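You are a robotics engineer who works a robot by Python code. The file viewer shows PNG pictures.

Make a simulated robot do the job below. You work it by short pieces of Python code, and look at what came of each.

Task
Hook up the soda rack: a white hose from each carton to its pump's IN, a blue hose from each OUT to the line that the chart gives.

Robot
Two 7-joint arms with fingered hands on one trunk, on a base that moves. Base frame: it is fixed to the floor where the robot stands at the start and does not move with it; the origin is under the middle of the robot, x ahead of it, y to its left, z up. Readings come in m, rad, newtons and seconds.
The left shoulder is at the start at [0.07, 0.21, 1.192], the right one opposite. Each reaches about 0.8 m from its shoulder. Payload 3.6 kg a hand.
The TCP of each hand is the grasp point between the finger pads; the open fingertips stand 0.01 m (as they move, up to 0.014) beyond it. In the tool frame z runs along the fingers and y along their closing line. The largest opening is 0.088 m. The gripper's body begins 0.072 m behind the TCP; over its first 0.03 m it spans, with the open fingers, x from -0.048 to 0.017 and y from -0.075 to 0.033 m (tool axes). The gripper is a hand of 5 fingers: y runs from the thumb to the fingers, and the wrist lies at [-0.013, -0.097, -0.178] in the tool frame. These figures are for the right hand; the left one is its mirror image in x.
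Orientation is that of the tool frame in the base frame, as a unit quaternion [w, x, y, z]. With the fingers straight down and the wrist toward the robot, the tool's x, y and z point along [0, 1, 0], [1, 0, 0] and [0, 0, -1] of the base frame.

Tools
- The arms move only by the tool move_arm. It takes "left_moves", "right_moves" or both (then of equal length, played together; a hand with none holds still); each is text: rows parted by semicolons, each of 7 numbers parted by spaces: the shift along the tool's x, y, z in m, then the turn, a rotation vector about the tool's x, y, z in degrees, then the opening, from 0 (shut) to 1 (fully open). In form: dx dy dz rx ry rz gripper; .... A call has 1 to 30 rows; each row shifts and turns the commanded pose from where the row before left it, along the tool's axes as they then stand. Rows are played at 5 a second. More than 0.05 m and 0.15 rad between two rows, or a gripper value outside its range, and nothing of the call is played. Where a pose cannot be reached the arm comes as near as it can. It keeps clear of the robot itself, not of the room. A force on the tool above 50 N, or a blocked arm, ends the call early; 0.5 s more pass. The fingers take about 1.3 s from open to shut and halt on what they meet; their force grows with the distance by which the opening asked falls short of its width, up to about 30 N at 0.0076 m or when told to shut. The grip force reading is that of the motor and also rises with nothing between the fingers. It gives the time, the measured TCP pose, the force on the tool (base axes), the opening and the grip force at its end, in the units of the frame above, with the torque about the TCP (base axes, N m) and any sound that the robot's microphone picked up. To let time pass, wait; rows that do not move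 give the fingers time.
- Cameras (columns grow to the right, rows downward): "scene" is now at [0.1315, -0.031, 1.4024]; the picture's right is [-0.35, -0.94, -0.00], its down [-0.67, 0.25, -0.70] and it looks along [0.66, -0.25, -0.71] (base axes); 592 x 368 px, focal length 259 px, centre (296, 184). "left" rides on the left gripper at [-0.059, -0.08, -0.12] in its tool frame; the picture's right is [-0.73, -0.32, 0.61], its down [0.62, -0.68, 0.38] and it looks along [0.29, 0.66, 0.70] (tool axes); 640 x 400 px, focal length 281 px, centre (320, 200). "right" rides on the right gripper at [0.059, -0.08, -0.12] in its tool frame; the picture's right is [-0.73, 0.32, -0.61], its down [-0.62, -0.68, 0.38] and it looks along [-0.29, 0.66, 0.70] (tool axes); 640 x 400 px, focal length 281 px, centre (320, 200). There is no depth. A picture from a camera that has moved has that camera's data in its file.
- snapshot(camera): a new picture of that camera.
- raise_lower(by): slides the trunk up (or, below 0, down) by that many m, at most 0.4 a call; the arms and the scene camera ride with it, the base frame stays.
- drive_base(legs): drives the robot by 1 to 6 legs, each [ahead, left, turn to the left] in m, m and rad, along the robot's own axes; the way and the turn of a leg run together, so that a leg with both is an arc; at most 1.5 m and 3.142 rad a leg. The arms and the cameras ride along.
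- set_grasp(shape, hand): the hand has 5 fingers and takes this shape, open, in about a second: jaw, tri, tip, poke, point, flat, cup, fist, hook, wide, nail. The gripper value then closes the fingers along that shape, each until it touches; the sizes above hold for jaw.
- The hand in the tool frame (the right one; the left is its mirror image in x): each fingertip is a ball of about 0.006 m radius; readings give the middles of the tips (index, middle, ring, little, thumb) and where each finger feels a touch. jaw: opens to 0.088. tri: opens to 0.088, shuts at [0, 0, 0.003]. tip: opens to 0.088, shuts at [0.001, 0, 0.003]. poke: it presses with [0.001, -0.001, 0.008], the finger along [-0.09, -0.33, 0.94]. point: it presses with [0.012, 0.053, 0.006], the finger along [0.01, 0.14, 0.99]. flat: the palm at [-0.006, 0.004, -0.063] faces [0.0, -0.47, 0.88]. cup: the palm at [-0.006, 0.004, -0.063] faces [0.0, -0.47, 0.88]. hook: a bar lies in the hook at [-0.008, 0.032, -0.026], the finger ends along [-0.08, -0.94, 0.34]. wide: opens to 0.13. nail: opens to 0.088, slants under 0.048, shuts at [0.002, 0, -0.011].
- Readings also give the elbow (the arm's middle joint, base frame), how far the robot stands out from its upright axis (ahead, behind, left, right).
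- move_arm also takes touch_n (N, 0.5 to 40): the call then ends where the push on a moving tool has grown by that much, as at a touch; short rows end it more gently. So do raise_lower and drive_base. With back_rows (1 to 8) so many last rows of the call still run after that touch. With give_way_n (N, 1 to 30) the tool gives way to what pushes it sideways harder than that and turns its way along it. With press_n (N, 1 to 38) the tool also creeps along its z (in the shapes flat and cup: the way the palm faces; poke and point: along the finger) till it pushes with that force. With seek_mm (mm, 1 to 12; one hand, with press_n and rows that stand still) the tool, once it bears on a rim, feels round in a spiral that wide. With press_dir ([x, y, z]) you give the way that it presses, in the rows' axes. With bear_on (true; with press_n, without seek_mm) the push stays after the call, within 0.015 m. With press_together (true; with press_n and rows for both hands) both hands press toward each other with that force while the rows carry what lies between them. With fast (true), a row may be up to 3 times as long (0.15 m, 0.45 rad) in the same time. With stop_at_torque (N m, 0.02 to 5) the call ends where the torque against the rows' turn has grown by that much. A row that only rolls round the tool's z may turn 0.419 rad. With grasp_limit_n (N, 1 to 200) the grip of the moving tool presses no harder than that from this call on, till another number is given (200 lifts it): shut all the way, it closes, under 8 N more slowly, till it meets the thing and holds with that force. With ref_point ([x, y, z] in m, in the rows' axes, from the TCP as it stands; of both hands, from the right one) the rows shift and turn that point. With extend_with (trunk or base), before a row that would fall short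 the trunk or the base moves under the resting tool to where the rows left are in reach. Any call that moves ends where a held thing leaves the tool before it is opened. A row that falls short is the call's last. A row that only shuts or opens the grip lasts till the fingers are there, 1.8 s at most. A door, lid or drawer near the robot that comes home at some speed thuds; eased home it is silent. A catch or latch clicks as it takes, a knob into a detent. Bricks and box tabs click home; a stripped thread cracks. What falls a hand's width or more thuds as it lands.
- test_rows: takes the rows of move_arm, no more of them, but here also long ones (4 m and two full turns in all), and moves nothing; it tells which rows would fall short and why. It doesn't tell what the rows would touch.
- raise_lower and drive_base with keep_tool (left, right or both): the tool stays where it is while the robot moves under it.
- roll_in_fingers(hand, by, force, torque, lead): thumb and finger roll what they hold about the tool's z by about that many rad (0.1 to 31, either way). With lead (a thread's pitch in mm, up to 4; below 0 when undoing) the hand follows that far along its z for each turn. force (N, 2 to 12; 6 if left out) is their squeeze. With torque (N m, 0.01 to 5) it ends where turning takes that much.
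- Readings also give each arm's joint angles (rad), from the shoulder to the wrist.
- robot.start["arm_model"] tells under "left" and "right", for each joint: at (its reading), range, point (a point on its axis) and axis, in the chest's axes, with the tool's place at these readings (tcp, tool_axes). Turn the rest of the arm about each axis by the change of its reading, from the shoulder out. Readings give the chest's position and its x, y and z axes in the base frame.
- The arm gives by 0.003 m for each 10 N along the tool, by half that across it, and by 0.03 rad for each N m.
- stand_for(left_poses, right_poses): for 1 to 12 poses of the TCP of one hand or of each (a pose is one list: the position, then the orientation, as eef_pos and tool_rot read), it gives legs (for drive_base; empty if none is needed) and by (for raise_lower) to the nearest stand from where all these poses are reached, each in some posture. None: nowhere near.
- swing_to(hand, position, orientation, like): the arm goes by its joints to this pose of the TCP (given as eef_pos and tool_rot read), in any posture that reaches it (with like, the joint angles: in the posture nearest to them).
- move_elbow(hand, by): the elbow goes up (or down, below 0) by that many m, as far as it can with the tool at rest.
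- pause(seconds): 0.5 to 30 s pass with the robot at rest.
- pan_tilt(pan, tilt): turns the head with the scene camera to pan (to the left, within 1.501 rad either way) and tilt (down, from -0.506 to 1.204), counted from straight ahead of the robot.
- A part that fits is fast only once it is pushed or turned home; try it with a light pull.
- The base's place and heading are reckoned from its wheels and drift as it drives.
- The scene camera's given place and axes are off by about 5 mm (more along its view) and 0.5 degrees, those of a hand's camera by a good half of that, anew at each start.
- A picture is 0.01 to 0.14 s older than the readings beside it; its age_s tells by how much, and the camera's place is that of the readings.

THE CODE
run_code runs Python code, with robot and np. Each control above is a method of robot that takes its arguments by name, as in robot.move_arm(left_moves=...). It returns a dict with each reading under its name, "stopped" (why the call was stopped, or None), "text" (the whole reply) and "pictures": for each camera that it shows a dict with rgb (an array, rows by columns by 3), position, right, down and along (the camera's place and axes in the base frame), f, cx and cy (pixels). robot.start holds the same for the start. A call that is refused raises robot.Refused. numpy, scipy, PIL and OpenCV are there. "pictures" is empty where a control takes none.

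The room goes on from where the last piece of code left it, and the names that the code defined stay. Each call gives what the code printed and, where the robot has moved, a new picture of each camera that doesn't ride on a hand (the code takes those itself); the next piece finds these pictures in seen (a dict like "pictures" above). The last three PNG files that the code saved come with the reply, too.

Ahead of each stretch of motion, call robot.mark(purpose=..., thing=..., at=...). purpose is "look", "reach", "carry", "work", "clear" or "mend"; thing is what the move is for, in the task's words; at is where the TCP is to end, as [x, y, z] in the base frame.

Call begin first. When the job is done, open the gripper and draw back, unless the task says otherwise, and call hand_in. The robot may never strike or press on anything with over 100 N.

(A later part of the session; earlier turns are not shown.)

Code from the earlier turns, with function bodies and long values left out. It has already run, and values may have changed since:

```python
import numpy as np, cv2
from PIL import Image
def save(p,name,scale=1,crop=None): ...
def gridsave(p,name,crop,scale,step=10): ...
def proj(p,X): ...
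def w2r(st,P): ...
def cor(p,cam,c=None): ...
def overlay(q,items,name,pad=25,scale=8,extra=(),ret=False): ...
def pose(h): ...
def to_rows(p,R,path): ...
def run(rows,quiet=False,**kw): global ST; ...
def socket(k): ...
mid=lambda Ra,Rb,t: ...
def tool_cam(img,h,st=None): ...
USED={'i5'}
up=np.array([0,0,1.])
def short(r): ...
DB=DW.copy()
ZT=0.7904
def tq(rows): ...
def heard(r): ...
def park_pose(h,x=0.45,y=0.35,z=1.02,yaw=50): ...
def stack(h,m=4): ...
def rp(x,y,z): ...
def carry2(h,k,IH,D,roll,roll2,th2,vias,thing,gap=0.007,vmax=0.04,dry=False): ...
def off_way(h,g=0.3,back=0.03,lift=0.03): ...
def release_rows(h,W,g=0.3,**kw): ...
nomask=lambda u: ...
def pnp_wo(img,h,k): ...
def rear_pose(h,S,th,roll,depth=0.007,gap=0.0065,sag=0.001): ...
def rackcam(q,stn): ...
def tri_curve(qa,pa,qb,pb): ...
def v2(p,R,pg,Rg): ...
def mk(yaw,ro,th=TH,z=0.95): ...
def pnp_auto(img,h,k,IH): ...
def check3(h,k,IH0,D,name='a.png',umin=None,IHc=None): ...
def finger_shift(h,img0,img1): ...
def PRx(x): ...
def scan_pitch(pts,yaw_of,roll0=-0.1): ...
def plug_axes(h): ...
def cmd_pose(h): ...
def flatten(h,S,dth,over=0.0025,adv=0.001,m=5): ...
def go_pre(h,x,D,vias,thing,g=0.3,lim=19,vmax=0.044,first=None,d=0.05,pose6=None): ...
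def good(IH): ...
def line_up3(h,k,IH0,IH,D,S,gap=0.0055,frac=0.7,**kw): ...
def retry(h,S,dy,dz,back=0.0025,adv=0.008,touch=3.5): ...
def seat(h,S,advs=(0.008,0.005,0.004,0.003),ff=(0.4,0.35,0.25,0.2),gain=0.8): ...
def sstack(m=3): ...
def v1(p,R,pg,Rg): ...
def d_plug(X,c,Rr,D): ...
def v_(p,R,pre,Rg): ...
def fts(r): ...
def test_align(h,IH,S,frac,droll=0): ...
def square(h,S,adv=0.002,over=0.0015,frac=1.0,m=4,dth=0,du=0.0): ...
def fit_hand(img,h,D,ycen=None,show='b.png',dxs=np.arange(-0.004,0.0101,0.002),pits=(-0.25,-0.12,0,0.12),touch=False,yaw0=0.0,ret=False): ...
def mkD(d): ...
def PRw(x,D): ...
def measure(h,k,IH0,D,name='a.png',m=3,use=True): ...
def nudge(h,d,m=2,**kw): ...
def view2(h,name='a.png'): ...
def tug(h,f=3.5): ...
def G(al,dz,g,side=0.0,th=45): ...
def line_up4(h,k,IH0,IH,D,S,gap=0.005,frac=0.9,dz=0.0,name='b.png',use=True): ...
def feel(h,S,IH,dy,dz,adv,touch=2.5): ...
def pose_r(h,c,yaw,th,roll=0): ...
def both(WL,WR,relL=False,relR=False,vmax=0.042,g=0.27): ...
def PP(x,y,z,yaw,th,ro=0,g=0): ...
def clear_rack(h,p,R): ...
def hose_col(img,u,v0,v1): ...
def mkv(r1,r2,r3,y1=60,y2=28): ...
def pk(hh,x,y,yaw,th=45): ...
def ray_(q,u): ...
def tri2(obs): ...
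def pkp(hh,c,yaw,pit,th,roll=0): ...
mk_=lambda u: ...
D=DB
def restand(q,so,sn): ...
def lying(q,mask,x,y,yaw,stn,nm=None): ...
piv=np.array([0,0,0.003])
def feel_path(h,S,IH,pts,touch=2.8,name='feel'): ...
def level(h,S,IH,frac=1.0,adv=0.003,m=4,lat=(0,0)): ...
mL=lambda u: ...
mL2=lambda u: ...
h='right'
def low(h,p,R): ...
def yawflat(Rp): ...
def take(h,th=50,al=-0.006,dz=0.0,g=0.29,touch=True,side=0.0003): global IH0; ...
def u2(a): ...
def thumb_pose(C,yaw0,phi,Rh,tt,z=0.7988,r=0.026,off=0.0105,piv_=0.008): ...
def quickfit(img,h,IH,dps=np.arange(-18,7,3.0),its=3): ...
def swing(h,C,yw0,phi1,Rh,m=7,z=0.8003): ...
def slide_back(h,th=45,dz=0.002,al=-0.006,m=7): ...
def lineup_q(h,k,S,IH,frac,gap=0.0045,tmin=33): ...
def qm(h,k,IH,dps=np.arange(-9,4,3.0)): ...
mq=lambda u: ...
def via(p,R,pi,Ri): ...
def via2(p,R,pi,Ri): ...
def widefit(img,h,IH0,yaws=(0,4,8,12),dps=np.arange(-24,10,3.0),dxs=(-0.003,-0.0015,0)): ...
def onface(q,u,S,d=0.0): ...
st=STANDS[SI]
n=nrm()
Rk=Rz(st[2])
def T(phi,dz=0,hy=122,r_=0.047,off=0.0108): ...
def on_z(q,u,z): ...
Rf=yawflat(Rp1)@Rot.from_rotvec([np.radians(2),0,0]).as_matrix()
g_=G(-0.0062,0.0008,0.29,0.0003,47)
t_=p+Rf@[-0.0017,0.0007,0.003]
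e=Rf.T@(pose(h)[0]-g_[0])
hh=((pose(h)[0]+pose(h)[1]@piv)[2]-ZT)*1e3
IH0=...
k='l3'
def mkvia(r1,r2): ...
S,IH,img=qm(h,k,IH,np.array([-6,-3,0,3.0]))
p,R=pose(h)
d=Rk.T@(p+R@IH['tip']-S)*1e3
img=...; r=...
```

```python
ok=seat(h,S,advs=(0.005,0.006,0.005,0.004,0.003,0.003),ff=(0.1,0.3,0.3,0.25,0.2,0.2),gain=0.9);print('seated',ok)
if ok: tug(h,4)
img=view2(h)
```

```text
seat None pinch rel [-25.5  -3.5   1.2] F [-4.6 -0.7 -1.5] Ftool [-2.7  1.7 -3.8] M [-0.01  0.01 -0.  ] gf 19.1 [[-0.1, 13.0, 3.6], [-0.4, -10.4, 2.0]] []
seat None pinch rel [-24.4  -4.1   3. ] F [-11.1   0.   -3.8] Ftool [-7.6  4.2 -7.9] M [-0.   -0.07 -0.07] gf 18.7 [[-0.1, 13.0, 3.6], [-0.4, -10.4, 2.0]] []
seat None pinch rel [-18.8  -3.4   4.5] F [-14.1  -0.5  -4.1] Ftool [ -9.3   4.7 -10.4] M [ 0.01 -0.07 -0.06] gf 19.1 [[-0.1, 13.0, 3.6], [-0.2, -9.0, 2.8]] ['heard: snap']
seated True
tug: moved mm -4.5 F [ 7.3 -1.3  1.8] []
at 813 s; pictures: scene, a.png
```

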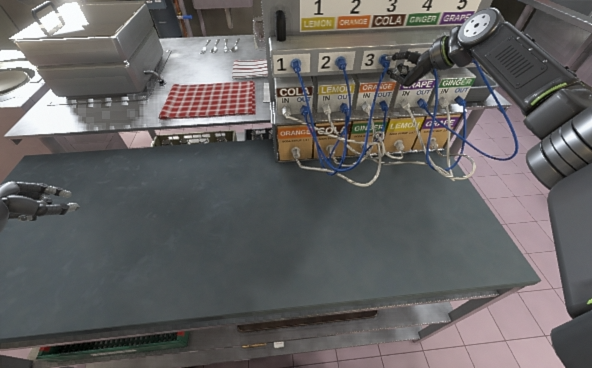

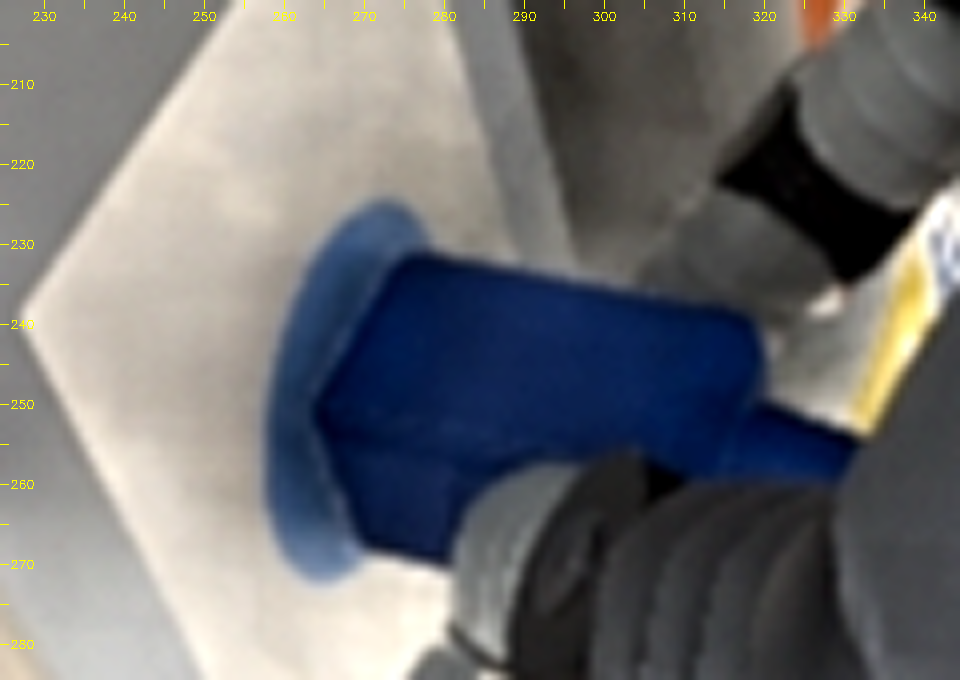

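```python
USED.add('l3')
pp,Rp_=park_pose('right',x=0.42,y=0.34,z=1.1,yaw=50);p,R=pose(h)
W=off_way(h,0.29,0.045,0.012)+[(rp(-0.18,-0.02,1.11),mid(R,Rp_,0.45),0.5),(pp,Rp_,1.0)]
rows=release_rows(h,W,g=0.29,vmax=0.044);txt=tq(rows);print(len(rows[h]),txt,w2r(st,pp))
if 'every row' in txt:
    robot.mark(purpose='clear',thing='blue hose plug (COLA) at line 3',at=pp.tolist())
    r=run(rows,quiet=True);short(r);print(r['stopped'],heard(r),r[h+'_contact_force'],r[h+'_gripper_width'])
    iR=stack('right',4);save(iR,'a.png',scale=2)
    S0=sstack(6);gridsave(S0,'b.png',(262,0,532,200),5,20)
```

```text
19 every row is in reach [-0.3268 -0.0473  1.1001]
None [] [0.2, 0.0, -0.3] 0.0878
at 819 s; pictures: scene, a.png, b.png
```

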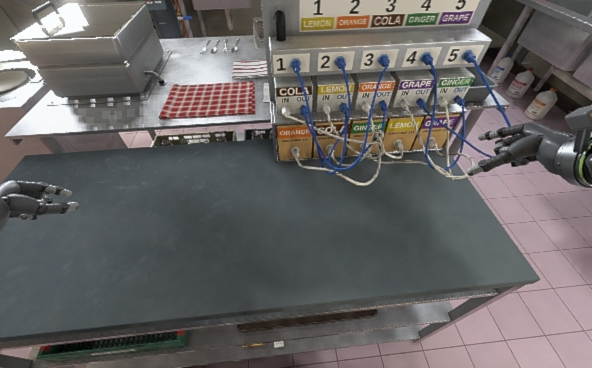

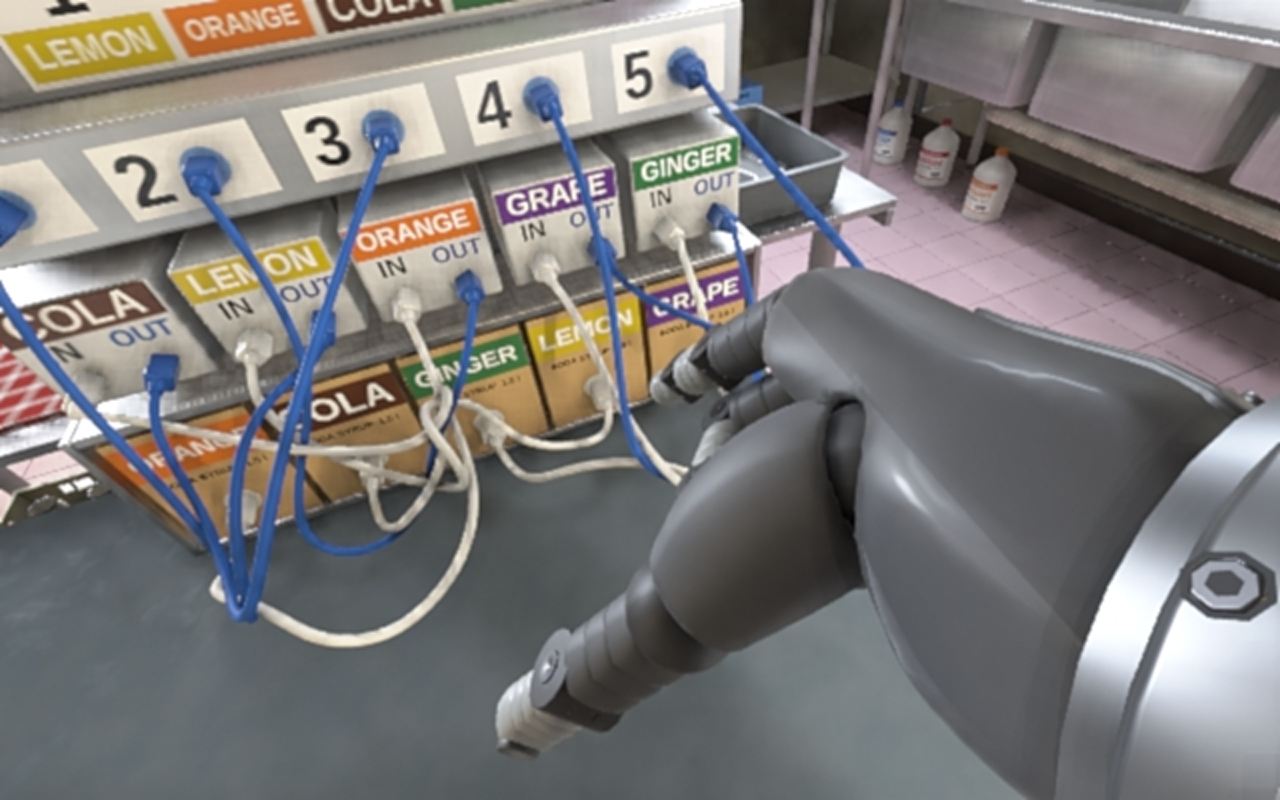

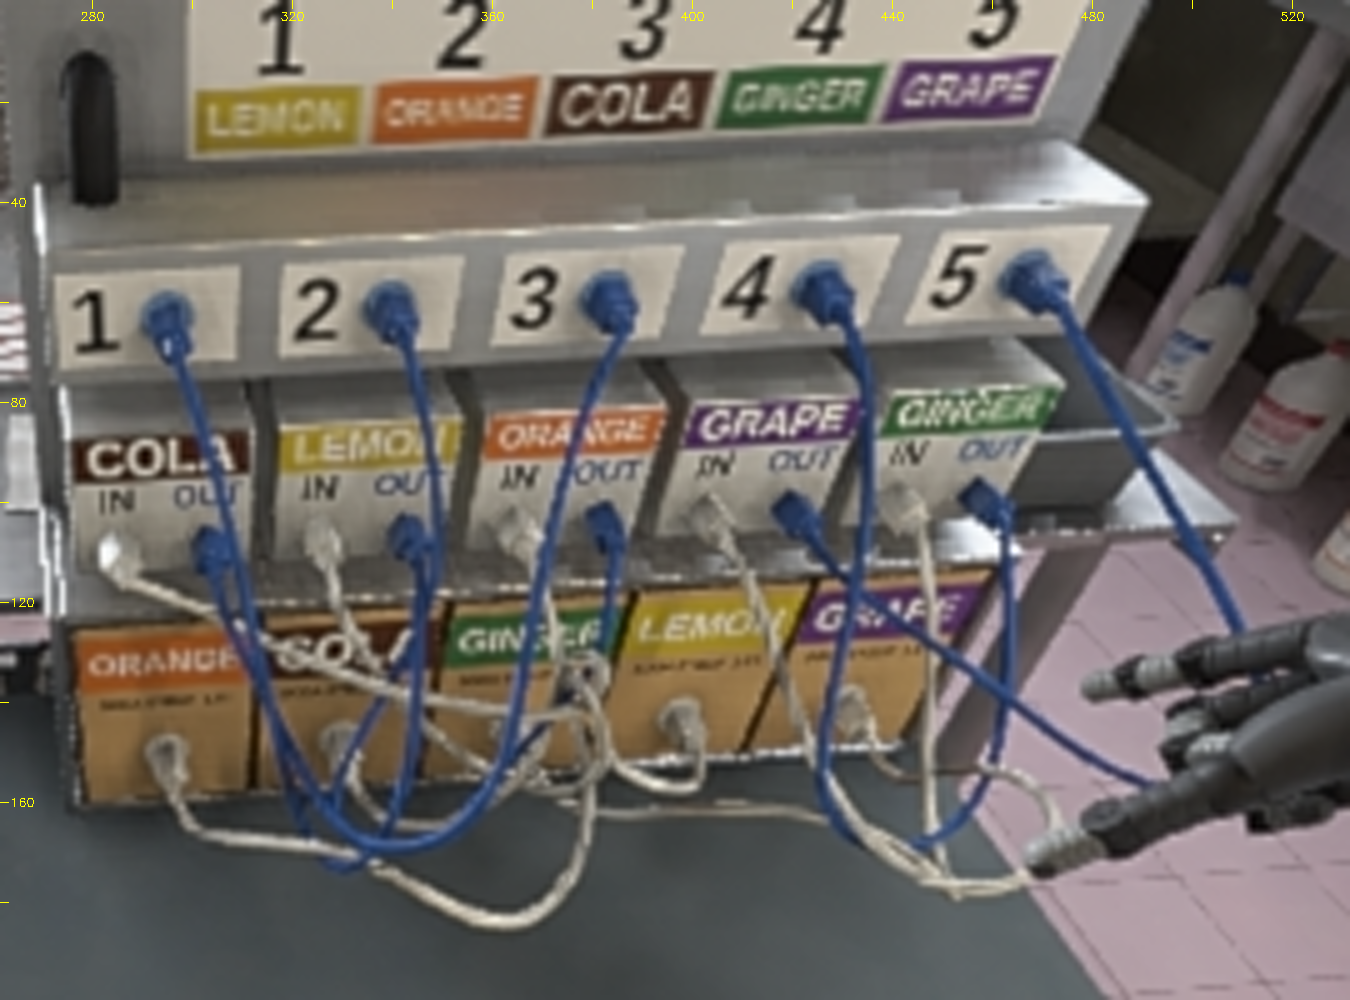

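```python
robot.mark(purpose='clear',thing='left hand',at=pose('left')[0].tolist())
r=run({'left':['0 0 0 0 0 0 1']},quiet=True);print(r['left_gripper_width'],r['right_gripper_width'],heard(r),w2r(st,pose('left')[0]).round(2),w2r(st,pose('right')[0]).round(2))
iR=stack('right',6);S0=sstack(8);qR=cor(iR,'right');qS=cor(S0,'scene')
def tiles(q,half,sc):
    rowsT=[]
    for row in 'loic':
        tl=[]
        for i in range(1,6):
            X=socket(row+str(i));u=proj(q,X-n*0.012);im=cv2.copyMakeBorder(q['rgb'],60,60,60,60,cv2.BORDER_CONSTANT);x0,y0=int(u[0])-half+60,int(u[1])-half+60
            t=cv2.resize(im[y0:y0+2*half,x0:x0+2*half],None,fx=sc,fy=sc,interpolation=cv2.INTER_CUBIC).copy()
            for d_,col in((0,(0,255,0)),(0.0266,(255,0,0)),(0.039,(255,255,0))):
                v=(proj(q,X-n*d_)+60-[x0,y0])*sc;cv2.circle(t,(int(v[0]),int(v[1])),2,col,-1)
            cv2.putText(t,row+str(i),(4,16),cv2.FONT_HERSHEY_SIMPLEX,0.6,(255,255,0),2);tl.append(t)
        rowsT.append(np.hstack(tl))
    return np.vstack(rowsT)
Image.fromarray(tiles(qR,24,5)).save('a.png');Image.fromarray(tiles(qS,12,10)).save('b.png')
```

```text
0.0881 0.0878 [] [-0.3   0.65  1.03] [-0.33 -0.05  1.1 ]
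at 821 s; pictures: scene, a.png, b.png
```

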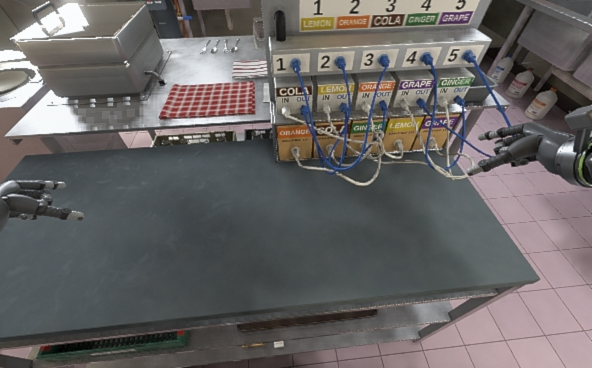

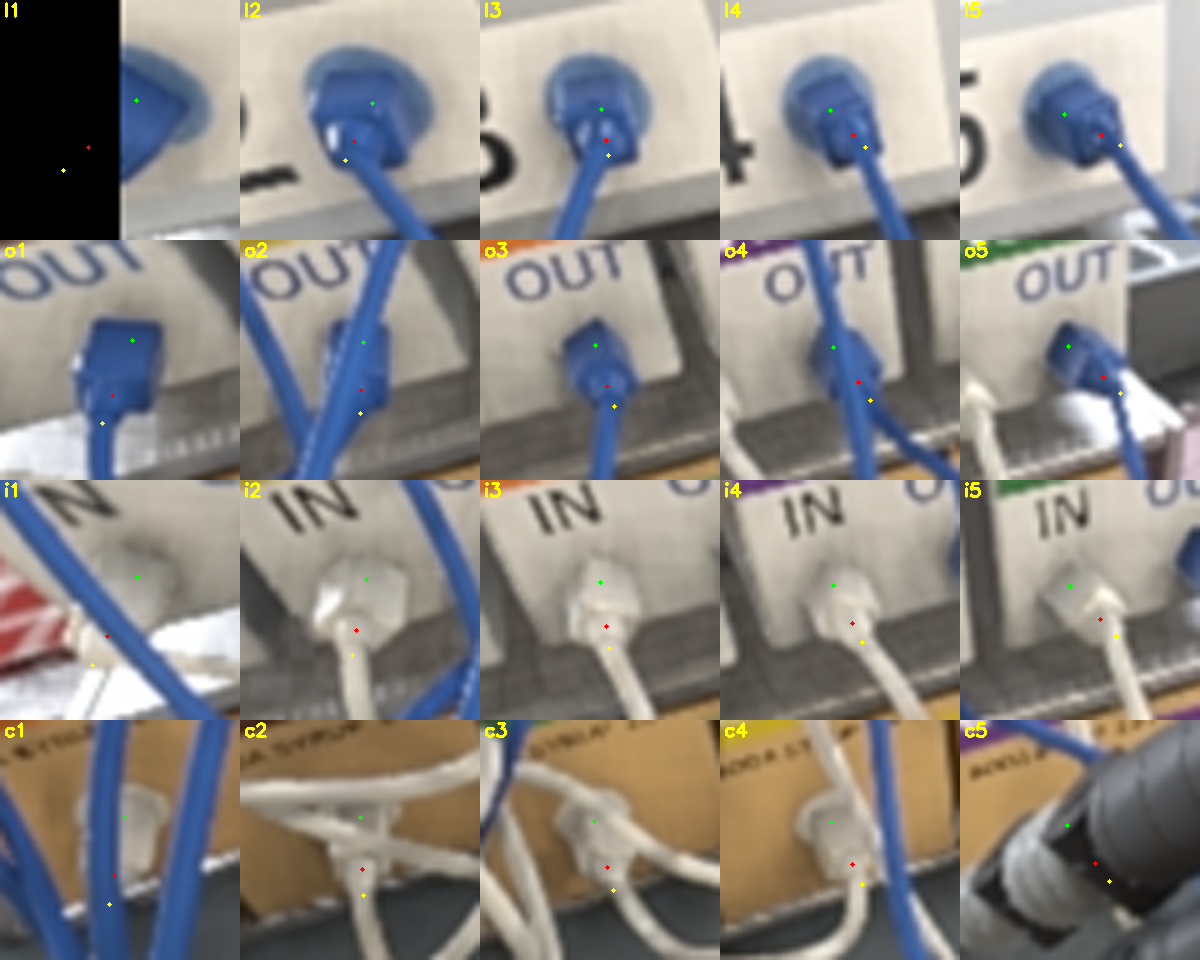

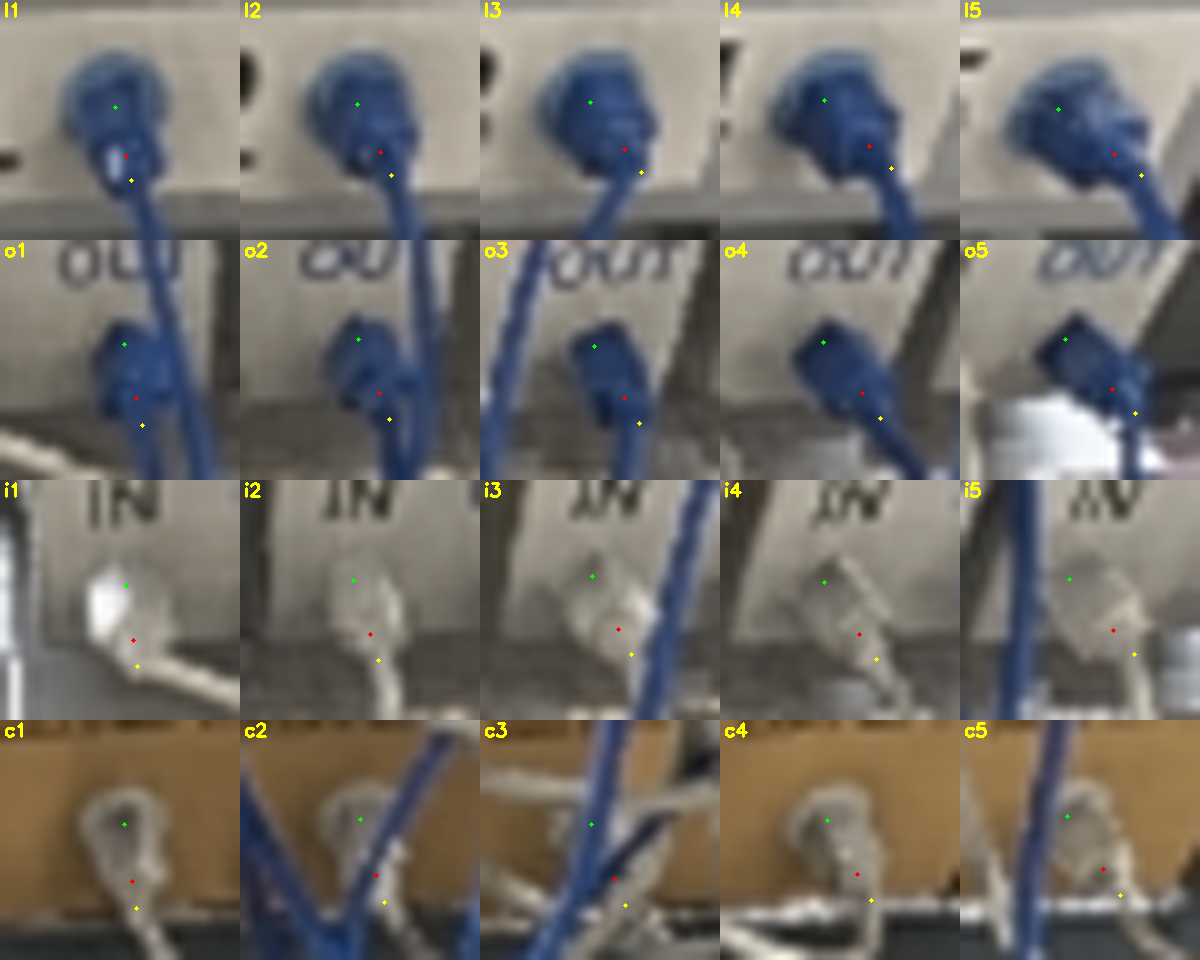

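Request:
hand_in()

```text
Handed in.
```

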